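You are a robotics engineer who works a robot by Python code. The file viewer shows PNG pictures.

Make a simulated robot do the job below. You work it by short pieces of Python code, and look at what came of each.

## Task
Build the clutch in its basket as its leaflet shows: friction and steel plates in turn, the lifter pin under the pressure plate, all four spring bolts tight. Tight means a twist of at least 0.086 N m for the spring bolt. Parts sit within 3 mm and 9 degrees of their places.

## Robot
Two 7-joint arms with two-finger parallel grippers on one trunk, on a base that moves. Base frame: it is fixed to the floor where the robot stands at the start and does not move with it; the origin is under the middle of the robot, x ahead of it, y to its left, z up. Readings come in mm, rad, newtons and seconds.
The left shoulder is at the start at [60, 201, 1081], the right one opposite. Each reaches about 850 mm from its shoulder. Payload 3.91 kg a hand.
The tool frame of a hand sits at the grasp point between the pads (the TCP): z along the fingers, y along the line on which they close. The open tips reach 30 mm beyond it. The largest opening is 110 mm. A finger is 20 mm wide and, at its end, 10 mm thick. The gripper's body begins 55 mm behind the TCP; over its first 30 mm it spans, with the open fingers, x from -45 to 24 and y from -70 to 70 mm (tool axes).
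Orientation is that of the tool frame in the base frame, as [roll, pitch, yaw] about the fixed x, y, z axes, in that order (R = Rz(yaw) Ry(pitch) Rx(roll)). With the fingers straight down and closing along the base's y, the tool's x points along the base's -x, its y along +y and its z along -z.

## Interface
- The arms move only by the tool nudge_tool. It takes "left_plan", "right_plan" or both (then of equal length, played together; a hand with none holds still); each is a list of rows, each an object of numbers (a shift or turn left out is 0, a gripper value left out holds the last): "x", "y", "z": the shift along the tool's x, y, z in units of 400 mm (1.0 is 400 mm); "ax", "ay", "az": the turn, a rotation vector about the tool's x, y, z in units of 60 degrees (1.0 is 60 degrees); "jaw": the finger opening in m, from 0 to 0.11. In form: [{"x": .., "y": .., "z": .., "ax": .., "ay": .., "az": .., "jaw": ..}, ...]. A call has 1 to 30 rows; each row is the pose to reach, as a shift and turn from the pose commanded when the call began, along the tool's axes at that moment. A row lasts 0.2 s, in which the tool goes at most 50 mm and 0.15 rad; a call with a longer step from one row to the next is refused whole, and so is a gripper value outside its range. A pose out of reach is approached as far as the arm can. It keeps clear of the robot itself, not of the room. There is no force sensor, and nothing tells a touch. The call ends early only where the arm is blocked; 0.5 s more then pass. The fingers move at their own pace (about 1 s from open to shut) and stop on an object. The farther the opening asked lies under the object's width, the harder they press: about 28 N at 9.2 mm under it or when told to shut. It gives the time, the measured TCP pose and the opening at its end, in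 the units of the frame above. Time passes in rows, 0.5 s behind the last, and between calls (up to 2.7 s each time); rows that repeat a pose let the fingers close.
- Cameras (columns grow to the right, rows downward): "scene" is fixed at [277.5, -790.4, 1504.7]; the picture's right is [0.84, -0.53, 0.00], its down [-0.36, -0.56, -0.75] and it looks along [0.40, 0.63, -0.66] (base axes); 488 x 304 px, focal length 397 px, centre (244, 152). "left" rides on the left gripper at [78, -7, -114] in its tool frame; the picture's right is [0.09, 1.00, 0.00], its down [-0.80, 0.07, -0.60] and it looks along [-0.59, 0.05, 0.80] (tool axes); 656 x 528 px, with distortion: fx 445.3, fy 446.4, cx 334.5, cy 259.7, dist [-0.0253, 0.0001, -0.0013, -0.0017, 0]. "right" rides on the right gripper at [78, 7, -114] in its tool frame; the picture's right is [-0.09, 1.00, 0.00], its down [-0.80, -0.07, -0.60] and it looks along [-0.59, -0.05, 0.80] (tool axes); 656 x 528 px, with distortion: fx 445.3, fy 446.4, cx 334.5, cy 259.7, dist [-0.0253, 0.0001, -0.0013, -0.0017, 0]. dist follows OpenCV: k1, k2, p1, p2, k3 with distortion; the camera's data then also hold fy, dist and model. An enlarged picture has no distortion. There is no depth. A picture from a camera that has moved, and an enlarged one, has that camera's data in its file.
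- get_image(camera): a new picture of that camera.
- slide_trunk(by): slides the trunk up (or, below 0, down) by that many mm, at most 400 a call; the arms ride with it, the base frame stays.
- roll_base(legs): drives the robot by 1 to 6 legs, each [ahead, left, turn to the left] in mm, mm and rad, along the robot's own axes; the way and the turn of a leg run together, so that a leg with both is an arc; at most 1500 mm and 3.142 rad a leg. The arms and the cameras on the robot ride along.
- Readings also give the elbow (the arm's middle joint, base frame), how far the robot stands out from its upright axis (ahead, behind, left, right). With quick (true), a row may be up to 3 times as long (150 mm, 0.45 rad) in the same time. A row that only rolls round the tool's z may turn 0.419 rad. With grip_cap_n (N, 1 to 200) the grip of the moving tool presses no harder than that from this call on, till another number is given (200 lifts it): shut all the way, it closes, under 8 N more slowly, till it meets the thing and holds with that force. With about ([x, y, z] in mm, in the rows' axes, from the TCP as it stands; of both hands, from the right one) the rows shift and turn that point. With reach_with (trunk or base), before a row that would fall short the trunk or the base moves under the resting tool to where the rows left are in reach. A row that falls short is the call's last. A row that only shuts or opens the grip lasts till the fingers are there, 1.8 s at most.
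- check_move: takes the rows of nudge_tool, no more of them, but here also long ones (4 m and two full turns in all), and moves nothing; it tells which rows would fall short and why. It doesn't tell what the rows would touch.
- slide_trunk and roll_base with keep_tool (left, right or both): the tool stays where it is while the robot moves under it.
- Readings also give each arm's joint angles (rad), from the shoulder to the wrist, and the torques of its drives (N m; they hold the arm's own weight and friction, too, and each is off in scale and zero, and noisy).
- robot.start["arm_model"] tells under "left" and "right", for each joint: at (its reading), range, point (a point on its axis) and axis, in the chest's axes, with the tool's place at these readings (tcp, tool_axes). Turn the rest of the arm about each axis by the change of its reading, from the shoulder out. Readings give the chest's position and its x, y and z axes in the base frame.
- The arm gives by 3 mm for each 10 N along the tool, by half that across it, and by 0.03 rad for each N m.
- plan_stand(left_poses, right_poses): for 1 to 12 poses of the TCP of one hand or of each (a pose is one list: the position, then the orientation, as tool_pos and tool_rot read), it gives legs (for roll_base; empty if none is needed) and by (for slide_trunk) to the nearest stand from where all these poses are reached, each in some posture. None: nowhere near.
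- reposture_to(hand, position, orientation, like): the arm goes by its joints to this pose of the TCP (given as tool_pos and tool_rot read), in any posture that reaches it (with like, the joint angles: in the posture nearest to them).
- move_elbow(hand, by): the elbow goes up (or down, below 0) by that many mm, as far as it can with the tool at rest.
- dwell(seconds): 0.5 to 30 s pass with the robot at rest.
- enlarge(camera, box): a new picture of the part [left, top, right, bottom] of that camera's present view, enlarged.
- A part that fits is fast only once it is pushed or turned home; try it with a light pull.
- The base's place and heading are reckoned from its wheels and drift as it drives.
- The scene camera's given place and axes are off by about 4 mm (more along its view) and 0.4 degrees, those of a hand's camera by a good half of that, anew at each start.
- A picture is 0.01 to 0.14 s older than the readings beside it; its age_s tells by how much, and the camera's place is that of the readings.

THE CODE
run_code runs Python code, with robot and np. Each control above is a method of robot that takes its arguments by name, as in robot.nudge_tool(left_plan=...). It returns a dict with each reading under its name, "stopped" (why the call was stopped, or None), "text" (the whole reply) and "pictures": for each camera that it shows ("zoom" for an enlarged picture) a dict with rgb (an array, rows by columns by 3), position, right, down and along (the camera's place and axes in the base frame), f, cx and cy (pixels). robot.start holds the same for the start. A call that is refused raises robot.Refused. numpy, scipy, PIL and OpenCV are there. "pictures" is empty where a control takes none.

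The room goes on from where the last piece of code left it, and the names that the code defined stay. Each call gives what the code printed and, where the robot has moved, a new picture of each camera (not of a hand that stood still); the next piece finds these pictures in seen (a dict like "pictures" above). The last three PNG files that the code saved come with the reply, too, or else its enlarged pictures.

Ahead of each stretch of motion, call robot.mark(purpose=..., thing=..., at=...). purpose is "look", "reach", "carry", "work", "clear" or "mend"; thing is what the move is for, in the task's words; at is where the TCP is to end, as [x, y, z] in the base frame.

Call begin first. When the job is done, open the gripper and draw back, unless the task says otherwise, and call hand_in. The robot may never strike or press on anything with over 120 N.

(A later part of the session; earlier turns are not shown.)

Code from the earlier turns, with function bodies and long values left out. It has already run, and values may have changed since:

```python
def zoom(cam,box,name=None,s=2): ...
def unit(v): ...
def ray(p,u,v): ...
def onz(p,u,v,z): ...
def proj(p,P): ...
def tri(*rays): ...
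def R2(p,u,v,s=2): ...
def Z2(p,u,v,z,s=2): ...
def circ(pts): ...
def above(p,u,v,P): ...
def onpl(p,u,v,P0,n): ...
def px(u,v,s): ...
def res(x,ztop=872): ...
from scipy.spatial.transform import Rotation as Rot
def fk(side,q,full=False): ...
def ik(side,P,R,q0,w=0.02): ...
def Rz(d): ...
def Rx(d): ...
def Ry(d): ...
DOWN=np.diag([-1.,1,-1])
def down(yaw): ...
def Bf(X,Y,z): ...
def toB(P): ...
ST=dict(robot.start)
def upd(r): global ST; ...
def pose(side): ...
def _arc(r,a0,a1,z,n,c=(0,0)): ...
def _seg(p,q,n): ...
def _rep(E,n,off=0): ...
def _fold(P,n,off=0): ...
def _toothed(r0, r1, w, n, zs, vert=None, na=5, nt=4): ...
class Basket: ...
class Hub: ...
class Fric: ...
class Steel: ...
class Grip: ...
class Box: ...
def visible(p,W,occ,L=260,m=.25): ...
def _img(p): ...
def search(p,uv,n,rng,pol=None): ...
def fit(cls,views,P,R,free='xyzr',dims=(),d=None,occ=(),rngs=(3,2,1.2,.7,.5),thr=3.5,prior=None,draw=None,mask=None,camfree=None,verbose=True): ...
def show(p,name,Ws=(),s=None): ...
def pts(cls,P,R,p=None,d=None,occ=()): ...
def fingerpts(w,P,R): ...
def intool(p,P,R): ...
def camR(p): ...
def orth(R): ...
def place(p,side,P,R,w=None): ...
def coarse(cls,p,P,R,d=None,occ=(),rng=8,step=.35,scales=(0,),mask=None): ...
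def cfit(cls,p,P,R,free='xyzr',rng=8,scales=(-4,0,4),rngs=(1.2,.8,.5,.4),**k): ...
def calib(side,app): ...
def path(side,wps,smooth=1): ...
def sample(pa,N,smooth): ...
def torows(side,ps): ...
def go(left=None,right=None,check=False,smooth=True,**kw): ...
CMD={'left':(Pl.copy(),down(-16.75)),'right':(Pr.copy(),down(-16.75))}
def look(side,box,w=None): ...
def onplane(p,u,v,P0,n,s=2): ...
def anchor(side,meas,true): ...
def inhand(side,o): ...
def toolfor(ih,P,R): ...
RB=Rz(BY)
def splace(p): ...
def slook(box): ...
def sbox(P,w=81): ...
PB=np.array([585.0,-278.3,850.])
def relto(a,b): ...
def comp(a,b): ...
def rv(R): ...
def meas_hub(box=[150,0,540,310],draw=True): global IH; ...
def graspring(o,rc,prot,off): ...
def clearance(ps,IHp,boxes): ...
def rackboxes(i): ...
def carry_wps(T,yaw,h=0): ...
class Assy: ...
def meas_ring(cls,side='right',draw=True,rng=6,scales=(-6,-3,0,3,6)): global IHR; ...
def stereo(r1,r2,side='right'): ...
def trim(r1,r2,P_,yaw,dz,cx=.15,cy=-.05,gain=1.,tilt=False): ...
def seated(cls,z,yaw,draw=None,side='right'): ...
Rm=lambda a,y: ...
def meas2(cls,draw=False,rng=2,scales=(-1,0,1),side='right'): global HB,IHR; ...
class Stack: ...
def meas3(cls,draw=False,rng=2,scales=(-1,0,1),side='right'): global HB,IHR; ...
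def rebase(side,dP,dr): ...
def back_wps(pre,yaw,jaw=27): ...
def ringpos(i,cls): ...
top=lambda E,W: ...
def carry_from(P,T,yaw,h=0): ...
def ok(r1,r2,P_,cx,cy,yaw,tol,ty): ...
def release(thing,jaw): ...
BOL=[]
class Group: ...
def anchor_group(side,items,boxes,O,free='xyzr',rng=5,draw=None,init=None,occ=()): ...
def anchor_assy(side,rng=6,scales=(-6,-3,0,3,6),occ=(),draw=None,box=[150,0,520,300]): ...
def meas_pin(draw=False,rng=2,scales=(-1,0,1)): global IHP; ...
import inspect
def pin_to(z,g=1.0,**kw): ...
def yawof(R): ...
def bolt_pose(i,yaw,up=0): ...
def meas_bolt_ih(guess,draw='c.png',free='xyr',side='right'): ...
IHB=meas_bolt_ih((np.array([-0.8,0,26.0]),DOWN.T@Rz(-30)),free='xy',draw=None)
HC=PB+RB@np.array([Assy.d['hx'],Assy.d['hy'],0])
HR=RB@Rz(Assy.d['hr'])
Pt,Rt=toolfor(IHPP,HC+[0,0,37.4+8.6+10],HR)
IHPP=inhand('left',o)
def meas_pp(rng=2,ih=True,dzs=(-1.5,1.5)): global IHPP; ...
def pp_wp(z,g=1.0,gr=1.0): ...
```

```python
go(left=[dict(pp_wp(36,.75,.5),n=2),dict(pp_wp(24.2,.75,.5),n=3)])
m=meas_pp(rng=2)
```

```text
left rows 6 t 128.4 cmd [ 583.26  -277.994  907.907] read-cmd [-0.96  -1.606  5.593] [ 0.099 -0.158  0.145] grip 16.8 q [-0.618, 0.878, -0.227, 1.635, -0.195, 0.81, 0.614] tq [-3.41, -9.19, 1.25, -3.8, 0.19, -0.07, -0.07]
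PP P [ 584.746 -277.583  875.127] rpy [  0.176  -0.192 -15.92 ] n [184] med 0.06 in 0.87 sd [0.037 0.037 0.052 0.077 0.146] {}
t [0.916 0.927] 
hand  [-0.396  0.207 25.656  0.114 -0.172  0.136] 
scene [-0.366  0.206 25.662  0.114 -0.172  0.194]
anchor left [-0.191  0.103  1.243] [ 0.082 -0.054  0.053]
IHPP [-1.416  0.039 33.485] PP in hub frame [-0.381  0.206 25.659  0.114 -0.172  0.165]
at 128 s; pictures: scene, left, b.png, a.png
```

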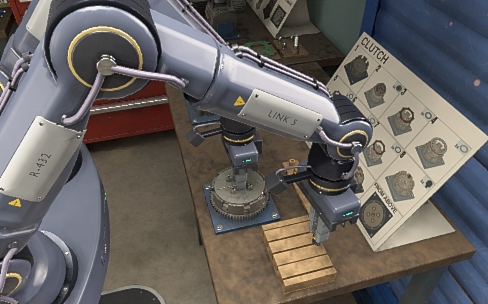

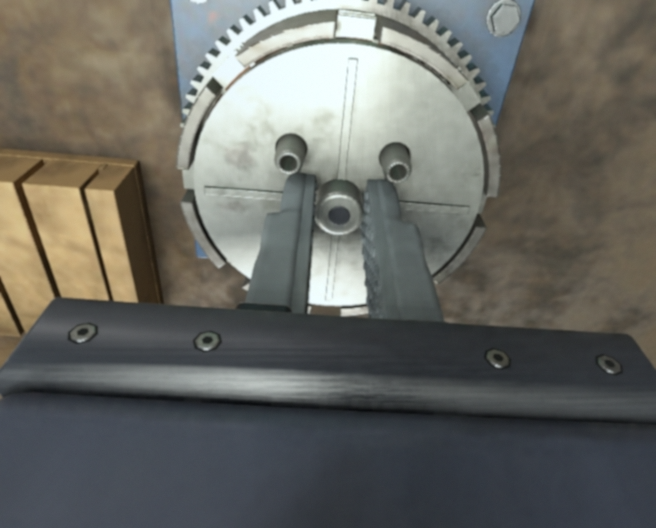

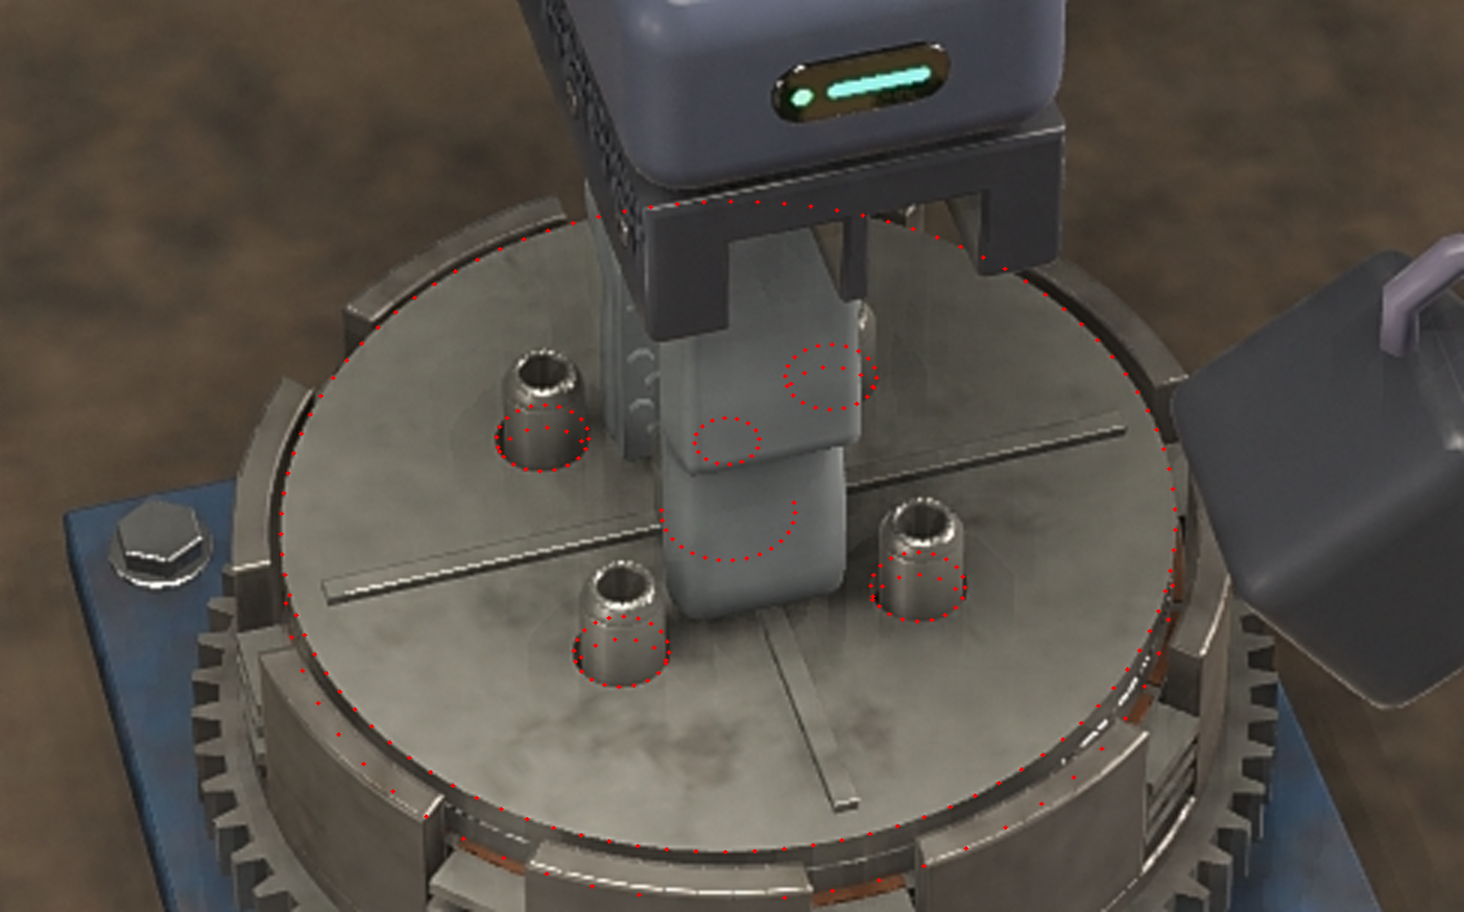

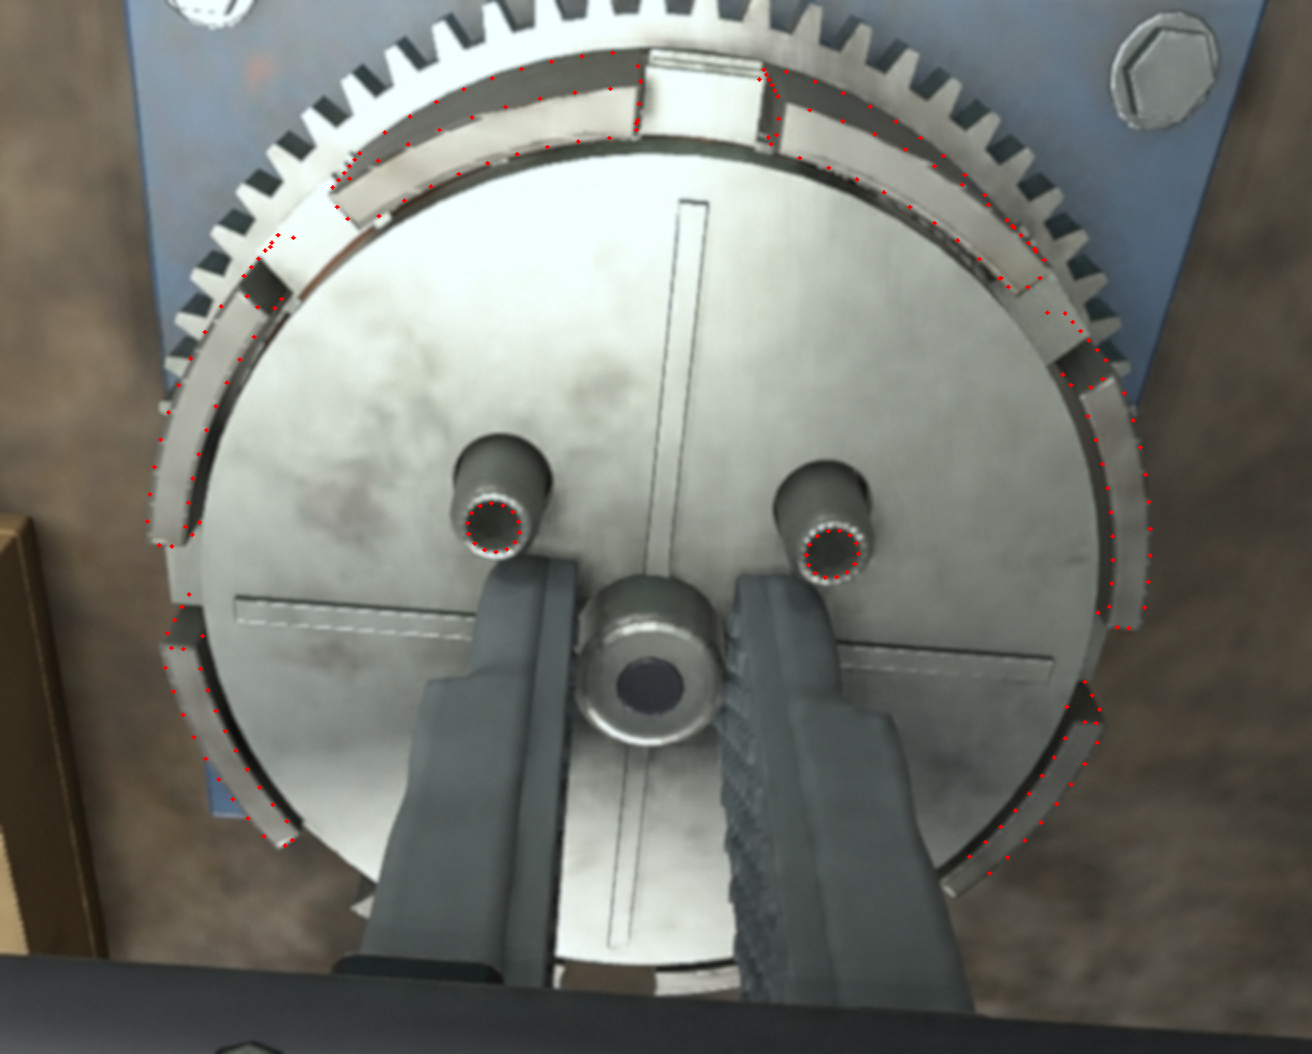

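```python
o=comp(CMD['right'],IHB)
p=slook(sbox(o[0]-[0,0,12],w=50));show(p,'a.png',[pts(Bolt,o[0],o[1],p)])
p=slook(sbox(BOL[3][0]-[0,0,25],w=60));show(p,'b.png',[])
p=look('right',[470,170,656,260]);show(p,'c.png',[])
IHB=meas_bolt_ih(IHB,free='xy',draw=None)
```

```text
Bolt P [ 607.342 -500.77   939.   ] rpy [  0.   0. -40.] n [35] med 0.02 in 1.00 sd [0.044 0.071] {}
bolt in hand [-0.744  0.044 26.   ] [ -0.   0. -30.]
at 128 s; pictures: a.png, b.png, c.png
```

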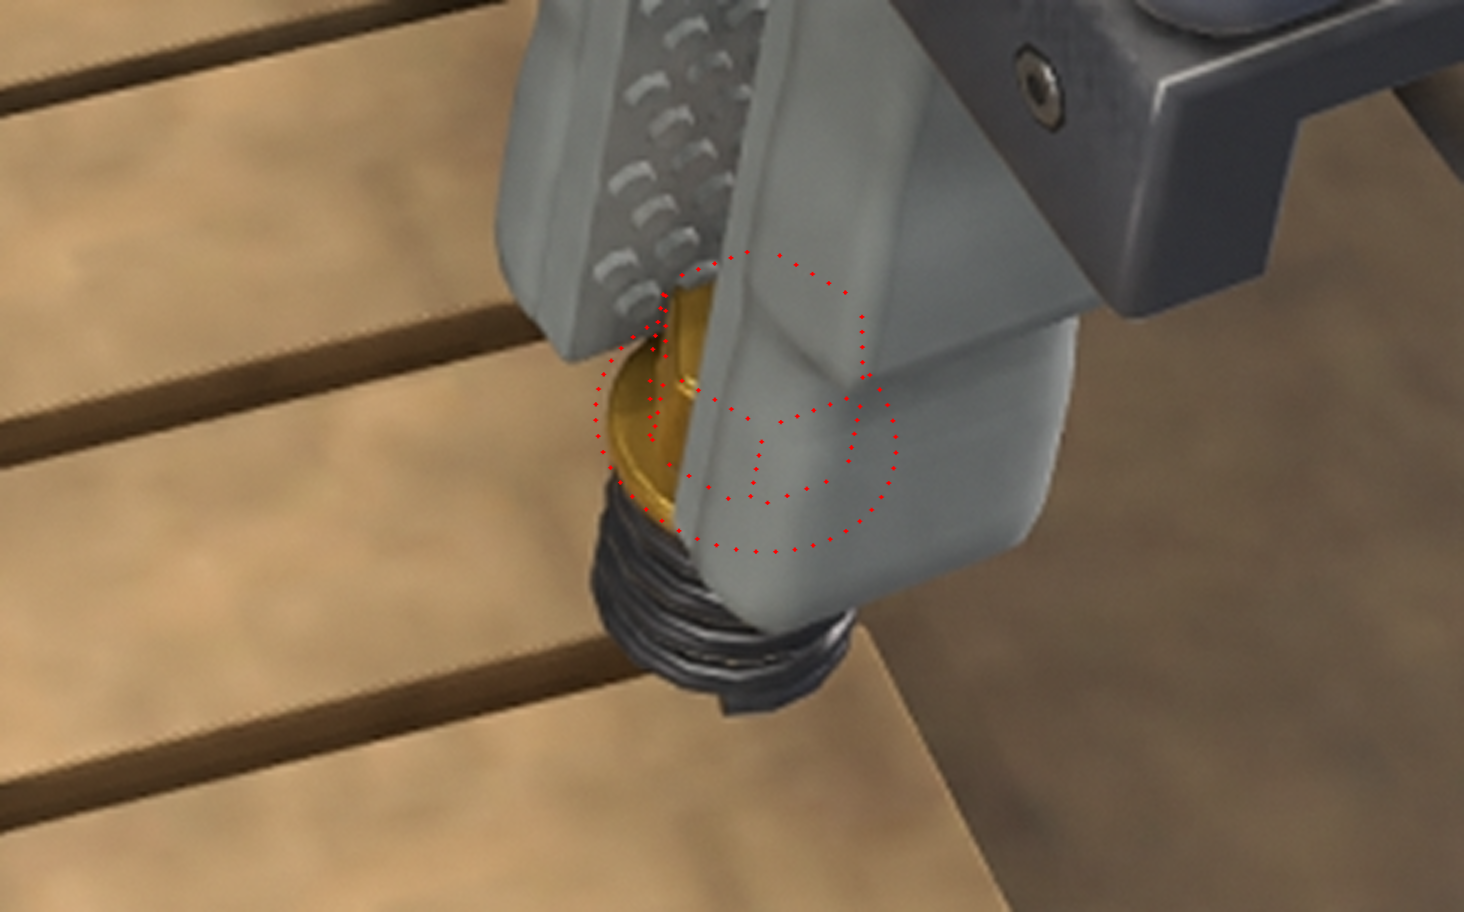

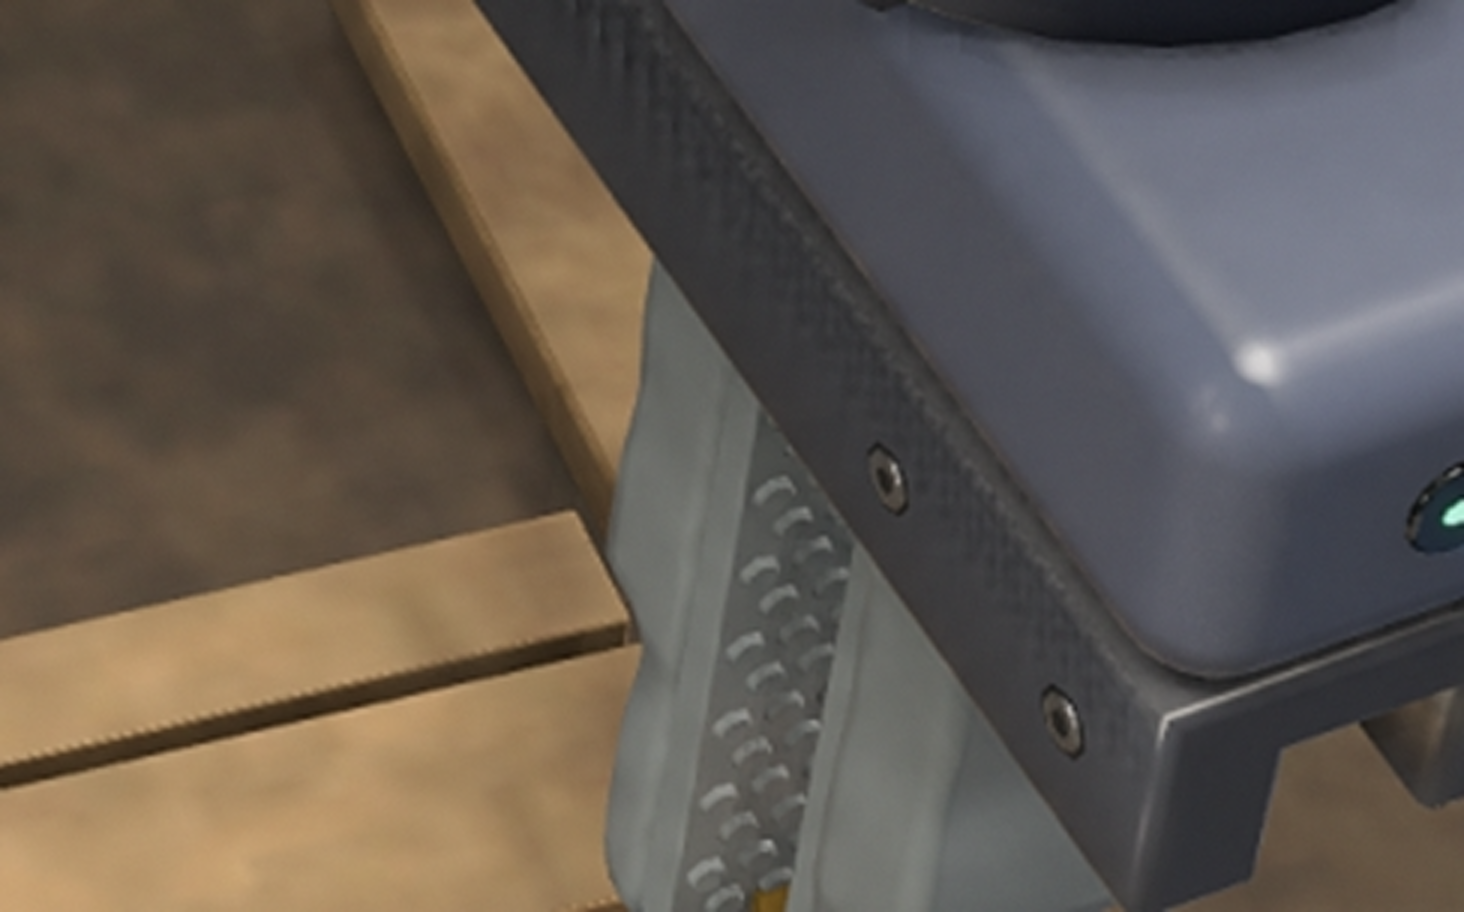

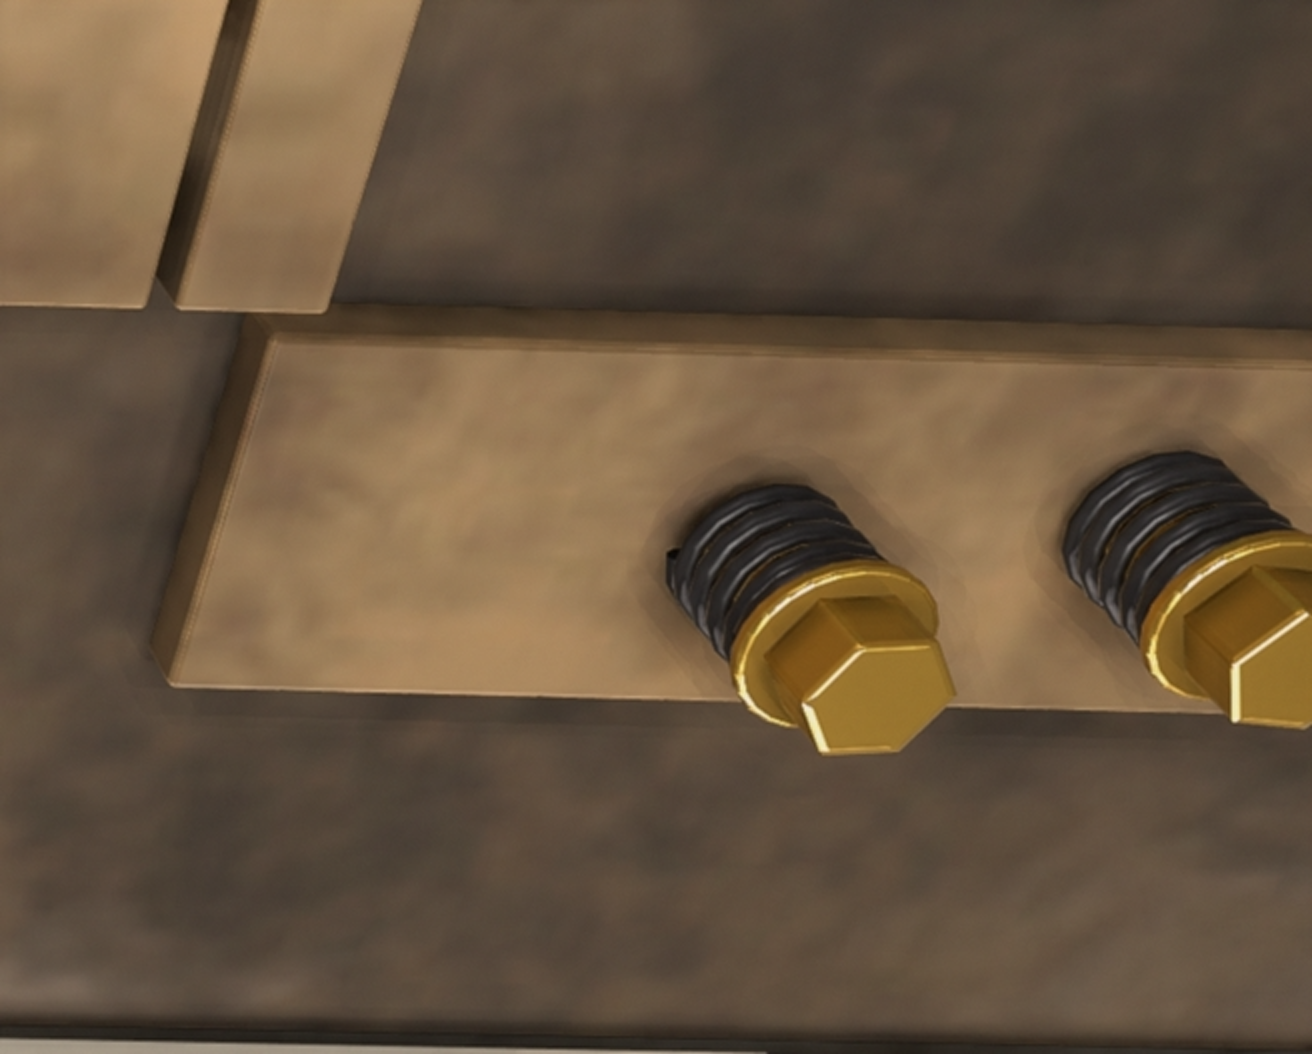

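```python
PPs=comp(CMD['left'],IHPP)
def post(k,z=37.4): 
    a=np.radians(45+90*k);return HC+HR@np.array([26.05*np.cos(a),26.05*np.sin(a),z])
Y0=155.
Rb=down(Y0);Pb=post(2,72.6)-Rb@IHB[0]
P0,R0=CMD['left'];PARK=Bf(600,190,1000)
wl=[dict(P=P0,R=R0,jaw=27,n=3),dict(P=P0+[0,0,40],R=R0,jaw=27,v=22),dict(P=P0+[5,25,72],R=R0,jaw=27),dict(P=PARK,R=R0,jaw=27)]
P1,R1=CMD['right']
wr=[dict(P=P1*0.85+Pb*0.15+[0,0,5],R=down(50),w=.145),dict(P=P1*0.3+Pb*0.7+[0,0,12],R=down(110),w=.145),dict(P=Pb,R=Rb,w=.145)]
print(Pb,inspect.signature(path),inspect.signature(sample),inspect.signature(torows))
go(left=wl,right=wr,check=True)
```

```text
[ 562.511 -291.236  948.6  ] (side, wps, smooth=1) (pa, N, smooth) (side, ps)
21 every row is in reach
at 128 s; pictures: scene
```

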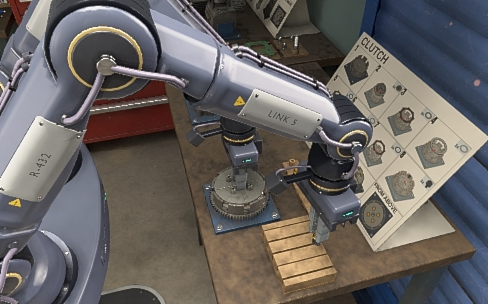

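```python
pl=path('left',wl);pr=path('right',wr)
a=sample(pl,21,True);b=sample(pr,21,True)
for i in range(0,21,2): print(i,toB(a[i][0]),a[i][2],toB(b[i][0]),round(yawof(b[i][1]@DOWN.T)))
```

```text
0 [638.366 -98.397 909.15 ] 27 [ 723.943 -303.062  965.175] -6
2 [638.366 -98.397 909.15 ] 27 [ 719.716 -295.311  965.873] 11
4 [638.366 -98.397 909.15 ] 27 [ 715.488 -287.56   966.572] 27
6 [638.366 -98.397 927.495] 27 [ 711.261 -279.809  967.27 ] 44
8 [637.825 -92.685 956.045] 27 [ 700.116 -259.374  967.199] 60
10 [633.316 -53.66  982.537] 27 [ 684.615 -230.952  966.644] 77
12 [626.302  -2.363 986.213] 27 [ 669.115 -202.531  966.088] 93
14 [619.288  48.934 989.89 ] 27 [ 653.865 -174.57   965.197] 110
16 [612.274 100.23  993.566] 27 [ 642.245 -153.264  959.457] 126
18 [605.26  151.527 997.243] 27 [ 630.972 -132.594  953.253] 143
20 [ 600.  190. 1000.] 27 [ 622.517 -117.092  948.6  ] 155
at 128 s; pictures: none, as the robot has not moved
```

```python
robot.mark(purpose='carry',thing='first spring bolt (the left hand lets go of the pressure plate and clears)',at=[float(v) for v in Pb])
go(left=wl,right=wr)
o=comp(CMD['right'],IHB)
p=look('right',[150,0,520,300]);show(p,'a.png',[pts(PP,PPs[0],PPs[1],p),pts(Assy,PB,RB,p,occ=[(PP,PP.d,PPs[0],PPs[1])]),pts(Bolt,o[0],o[1],p)])
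p=slook(sbox(PB+[0,0,35],w=81));show(p,'b.png',[pts(PP,PPs[0],PPs[1],p),pts(Bolt,o[0],o[1],p)])
print({k:v for k,v in ST.items() if 'right' in k})
```

```text
left rows 21 t 134.0 cmd [ 629.295    9.35  1000.   ] read-cmd [-1.595 -0.85   0.4  ] [-0.076 -0.017 -0.079] grip 27.1 q [-0.182, 0.326, -0.367, 1.845, -0.286, 0.956, 0.005] tq [-2.62, -6.21, 1.85, -4.59, -0.02, 0.13, -0.07]
right rows 21 t 134.0 cmd [ 562.511 -291.236  948.6  ] read-cmd [-2.611 -1.864  4.4  ] [-0.09  -0.274  0.076] grip 10.8 q [-0.34, 0.757, 0.213, 1.7, -0.567, 0.955, -2.1] tq [-4.55, -14.62, 3.07, -4.57, 0.05, 0.0, 0.0]
{'right_tool_pos': [559.9, -293.1, 953.0], 'right_tool_rot': [-3.141, -0.005, -0.435], 'right_grip_width': 10.8, 'right_joint angles': [-0.34, 0.757, 0.213, 1.7, -0.567, 0.955, -2.1], 'right_joint torques': [-4.55, -14.62, 3.07, -4.57, 0.05, 0.0, 0.0], 'right_elbow': [344.2, -436.8, 1339.5], "right joints allow a turn about the tool's z of": [6.283, -1.222]}
at 134 s; pictures: scene, right, left, a.png, b.png
```

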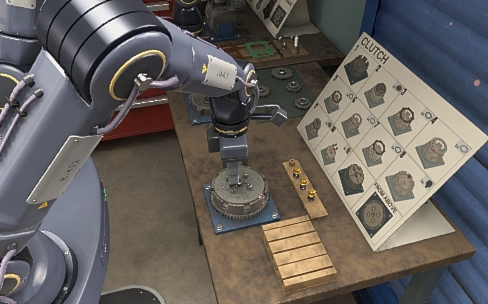

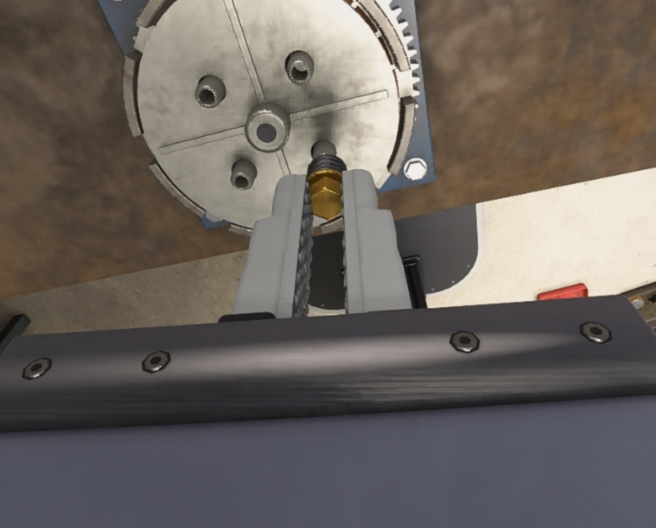

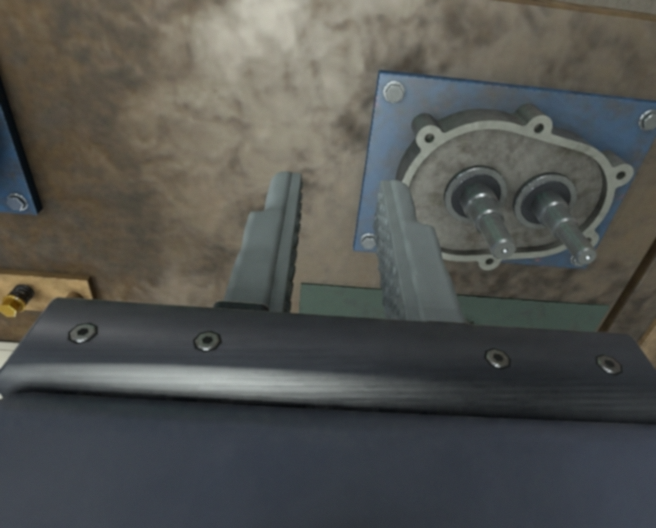

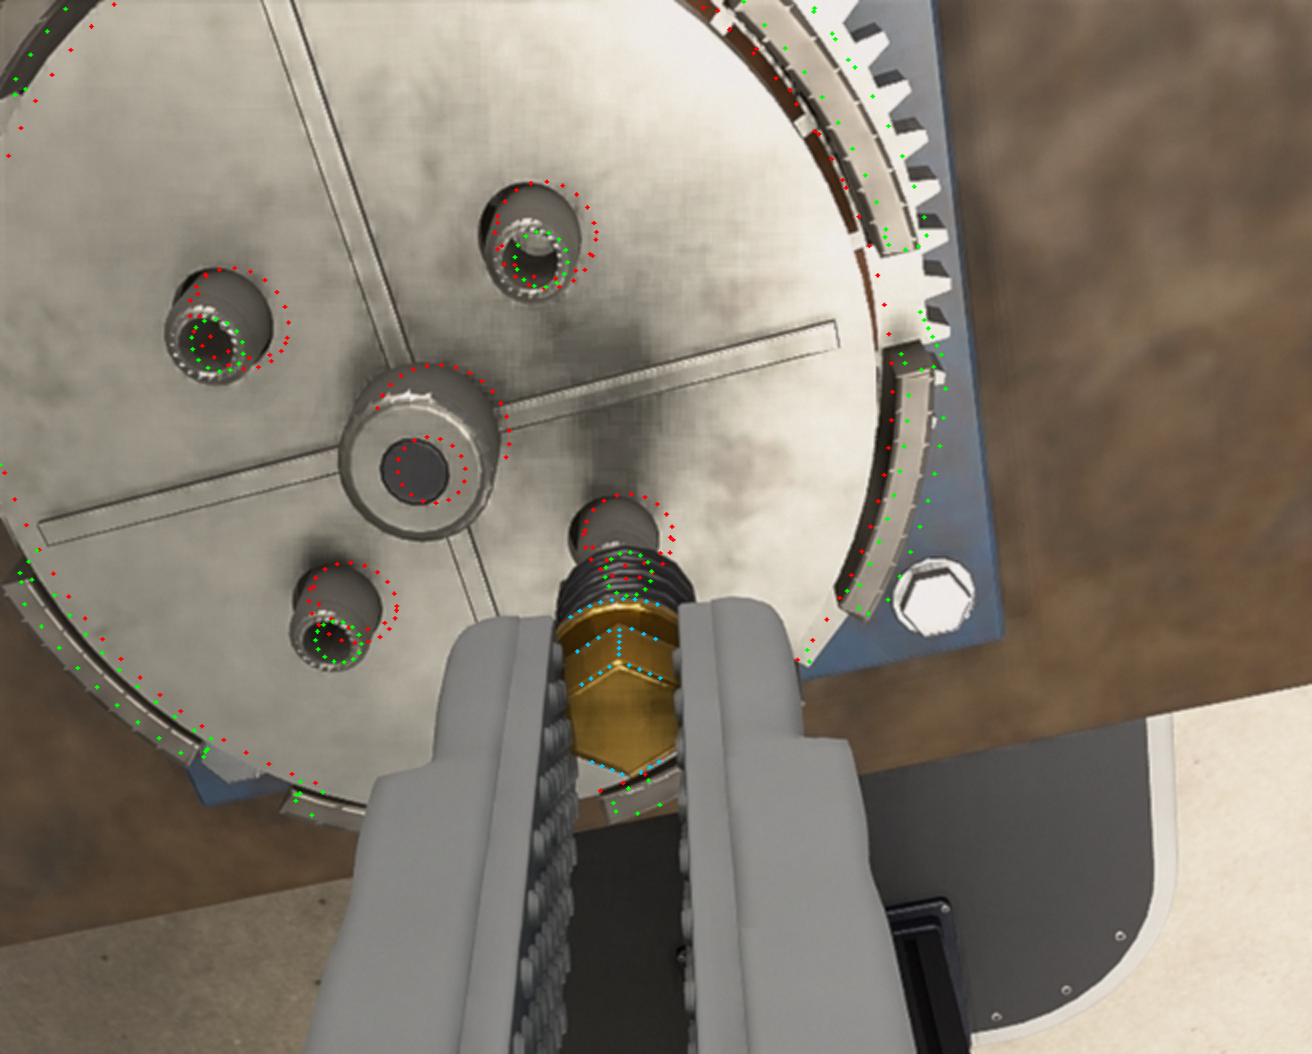

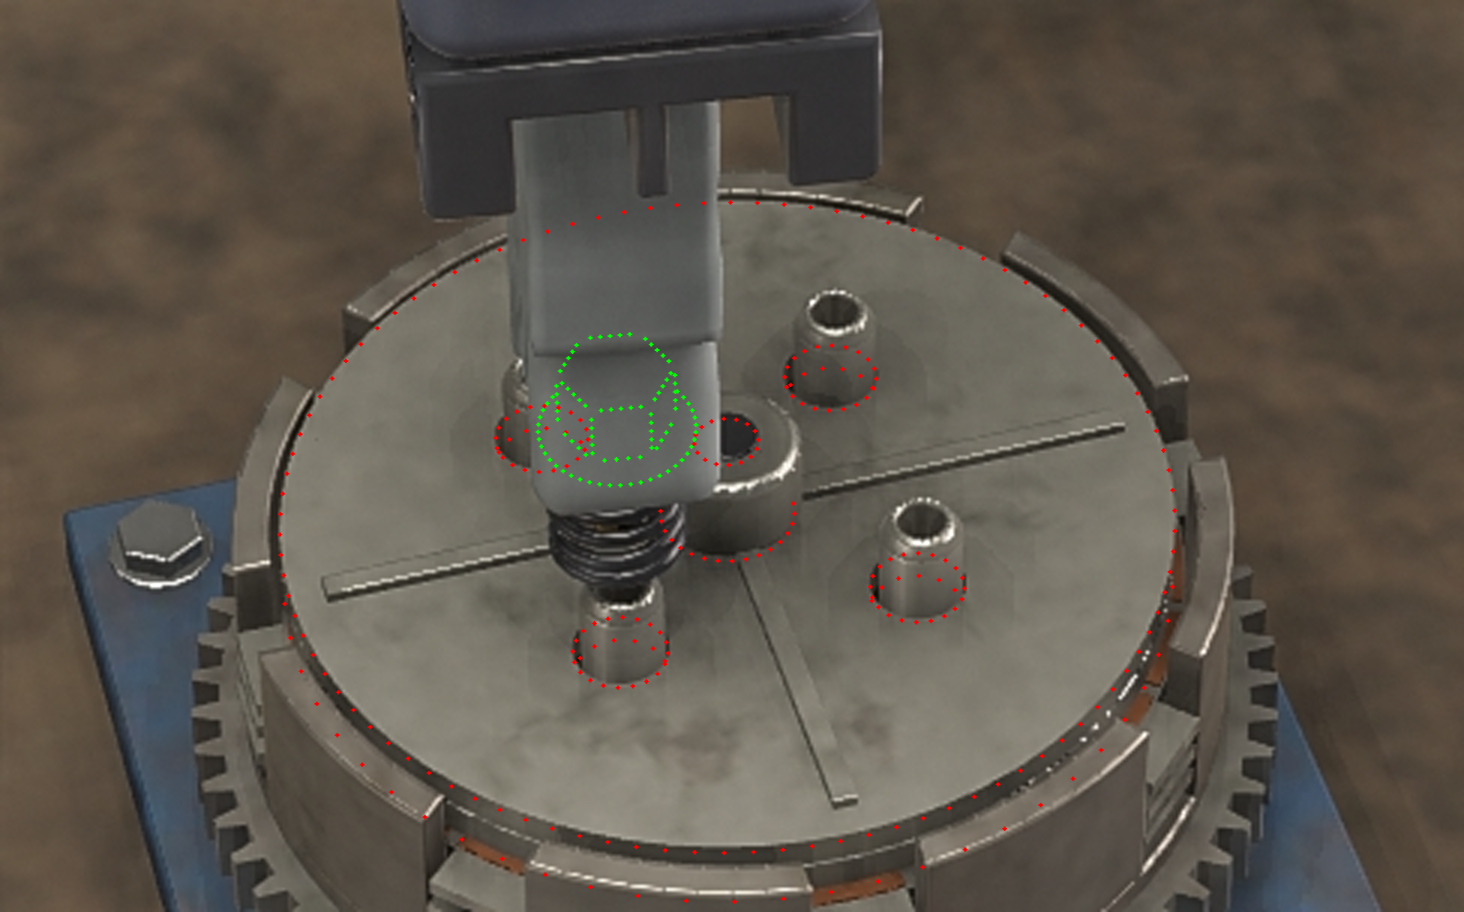

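```python
o=comp(CMD['right'],IHB)
p=look('right',[90,0,450,260])
occB=[(Bolt,Bolt.d,o[0],o[1])]
b=cfit(Assy,p,PB,RB,'xyzrt',occ=occB+[(PP,PP.d,PPs[0],PPs[1])],rng=3,scales=(-2,0,2),rngs=(1,.7,.5,.4),draw=['a.png'])
pp=cfit(PP,p,PPs[0],PPs[1],'xyzrt',occ=occB+[(Assy,Assy.d,b[0],b[1])],rng=3,scales=(-2,0,2),rngs=(1,.7,.5,.4),draw=['b.png'])
r=relto((b[0],b[1]),pp);print('PP in basket',r[0],rv(r[1]))
r=relto((PB,RB),PPs);print('before',r[0],rv(r[1]))
ps=slook(sbox(PB+[0,0,35],w=81))
bs=fit(Assy,[ps],PB,RB,'xy',occ=occB+[(PP,PP.d,PPs[0],PPs[1])],rngs=(.8,.5,.4));
s=fit(PP,[ps],PPs[0],PPs[1],'xyrt',occ=occB+[(Assy,Assy.d,PB,RB)],rngs=(.8,.5,.4),draw=['c.png']);r=relto((bs[0],RB),s);print('scene',r[0],rv(r[1]))
```

```text
Assy P [ 585.191 -276.91   849.743] rpy [  0.02    0.487 -16.817] n [194] med 0.10 in 0.76 sd [0.059 0.049 0.086 0.086 0.109 0.041] {}
PP P [ 585.154 -276.408  876.093] rpy [  0.21    0.283 -15.964] n [135] med 0.05 in 0.94 sd [0.031 0.032 0.105 0.108 0.113 0.113] {}
PP in basket [-0.404  0.479 26.348] [ 0.184 -0.203  0.854]
before [-0.708  0.011 25.659] [ 0.114 -0.172  0.74 ]
Assy P [ 585.157 -278.227  850.   ] rpy [  0.     0.   -16.72] n [274] med 0.12 in 0.88 sd [0.034 0.044] {}
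PP P [ 584.68  -277.515  875.659] rpy [ -0.092  -0.129 -15.757] n [160] med 0.05 in 0.95 sd [0.03  0.037 0.053 0.067 0.149] {}
scene [-0.661  0.544 25.659] [-0.091 -0.129  0.962]
at 134 s; pictures: a.png, b.png, c.png
```

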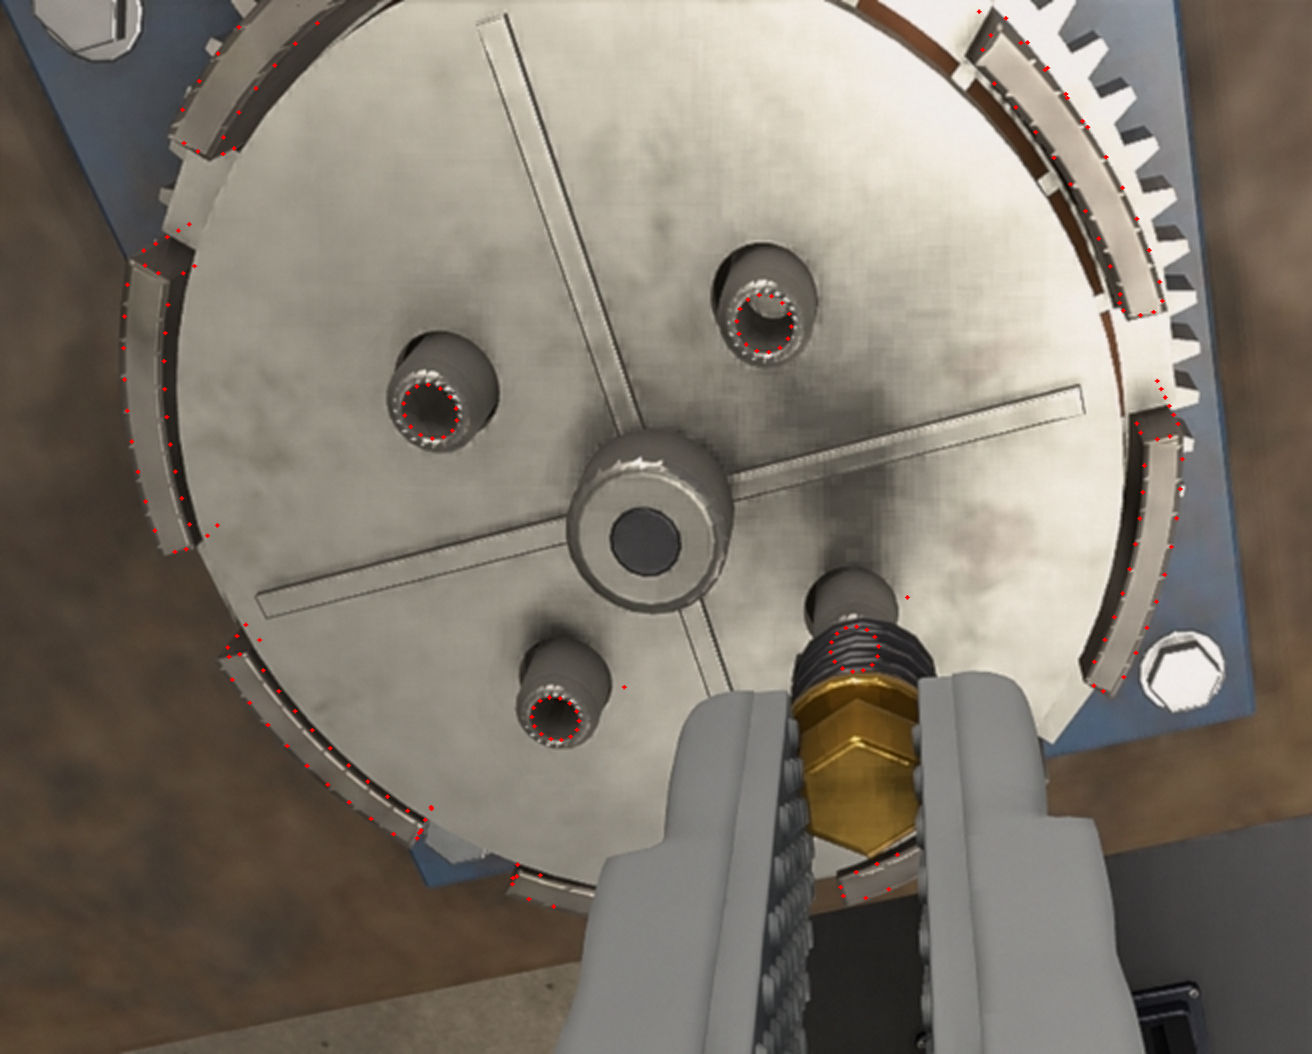

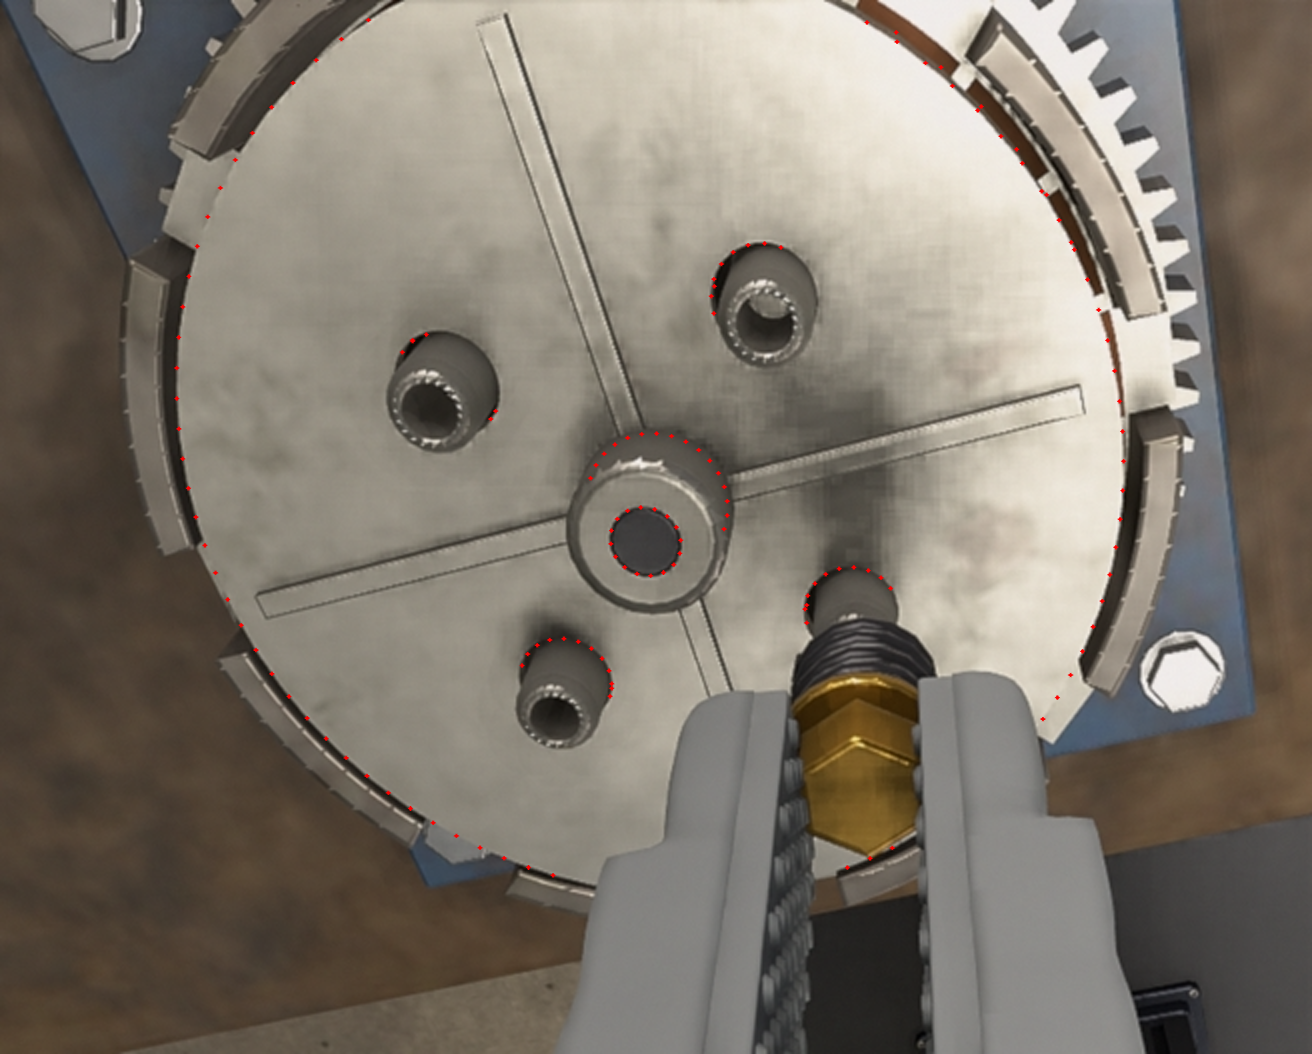

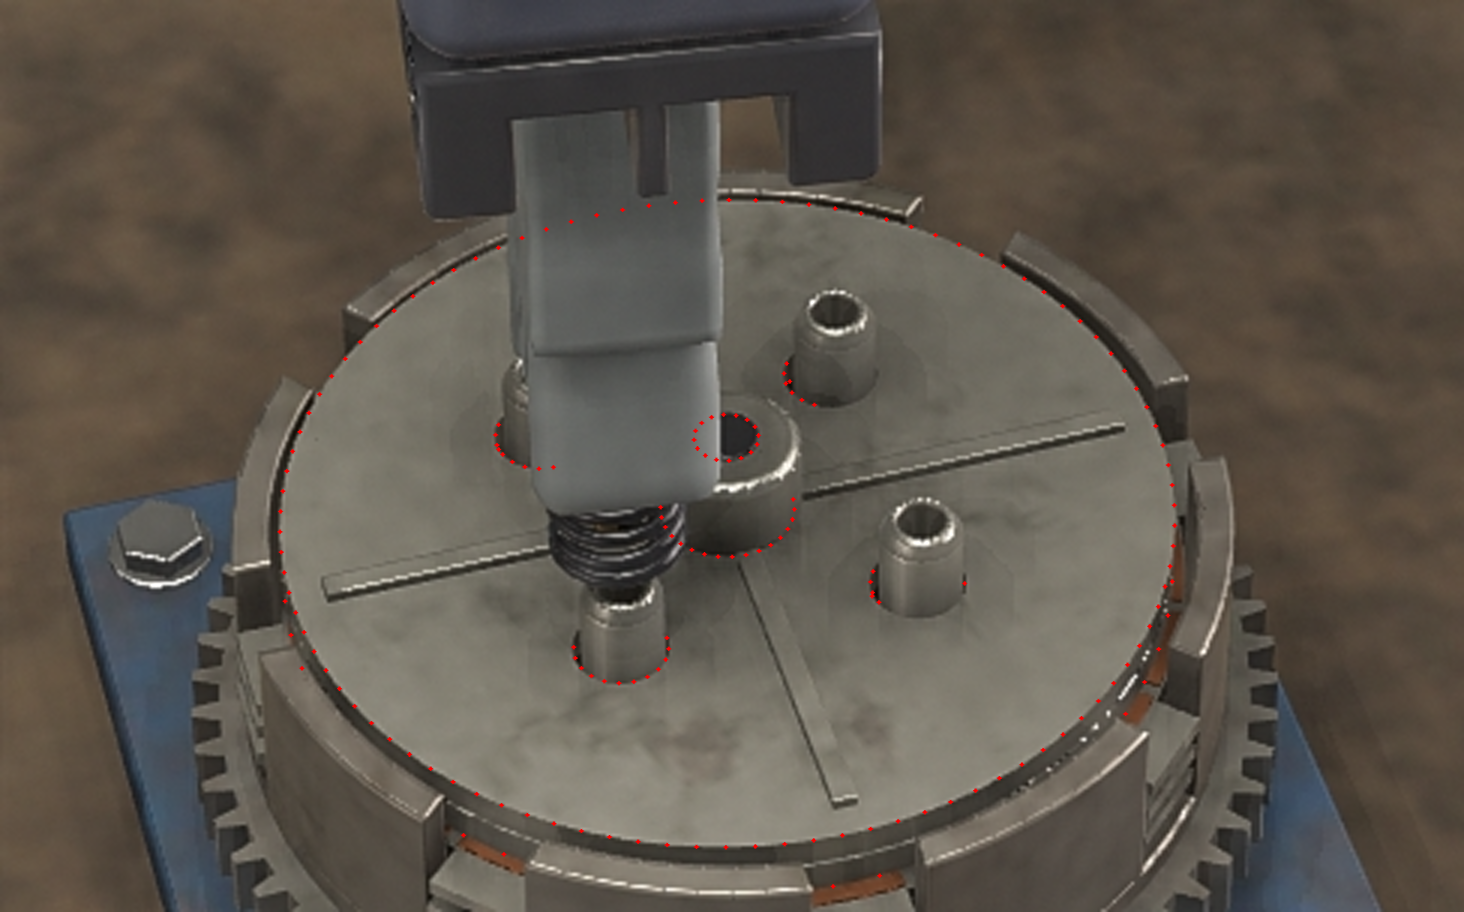

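```python
print(Hub.d,Basket.d,Fric.d,Steel.d)
ps=slook(sbox(PB+RB@np.array([0,-55,15]),w=45));show(ps,'a.png',[])
p=look('right',[330,0,440,130]);show(p,'b.png',[])
ps=slook(sbox(post(2,45),w=30));show(ps,'c.png',[])
```

```text
{'rf': 53.7, 'hf': 3.0, 'ri': 35.45, 'rr': 39.1, 'rt': 42.1, 'tw': 8.9, 'h': 20.0, 'R': 26.05, 'rp': 5.0, 'hp': 36.0, 'rh': 2.8, 'rb': 15.05, 'hb': 12.0, 'rs': 8.8, 'rk': 10.95, 'kw': 4.8, 'hw': 3.0} {'ri': 56.3014375672318, 'ro': 60.648125101014756, 'sw': 13.828212556174156, 'h': 24.86882279650732, 'rs': 8.356409417526041, 'rk': 10.389678578216499, 'kw': 3.7852961713748248, 'hs': 14.20355430349353, 'rh': 3.4964359617157537} {'ro': 54.9759, 'ri': 43.1319, 'rt': 60.4044, 'tw': 11.844, 't': 3.0, 'tl': 0.45, 'pi': 43.5267, 'po': 54.5811, 'g': 1.1} {'ro': 54.57547015199999, 'ri': 39.83610959999999, 'rn': 42.7202, 'nw': 11.746799999999999, 't': 1.7}
at 134 s; pictures: a.png, b.png, c.png
```

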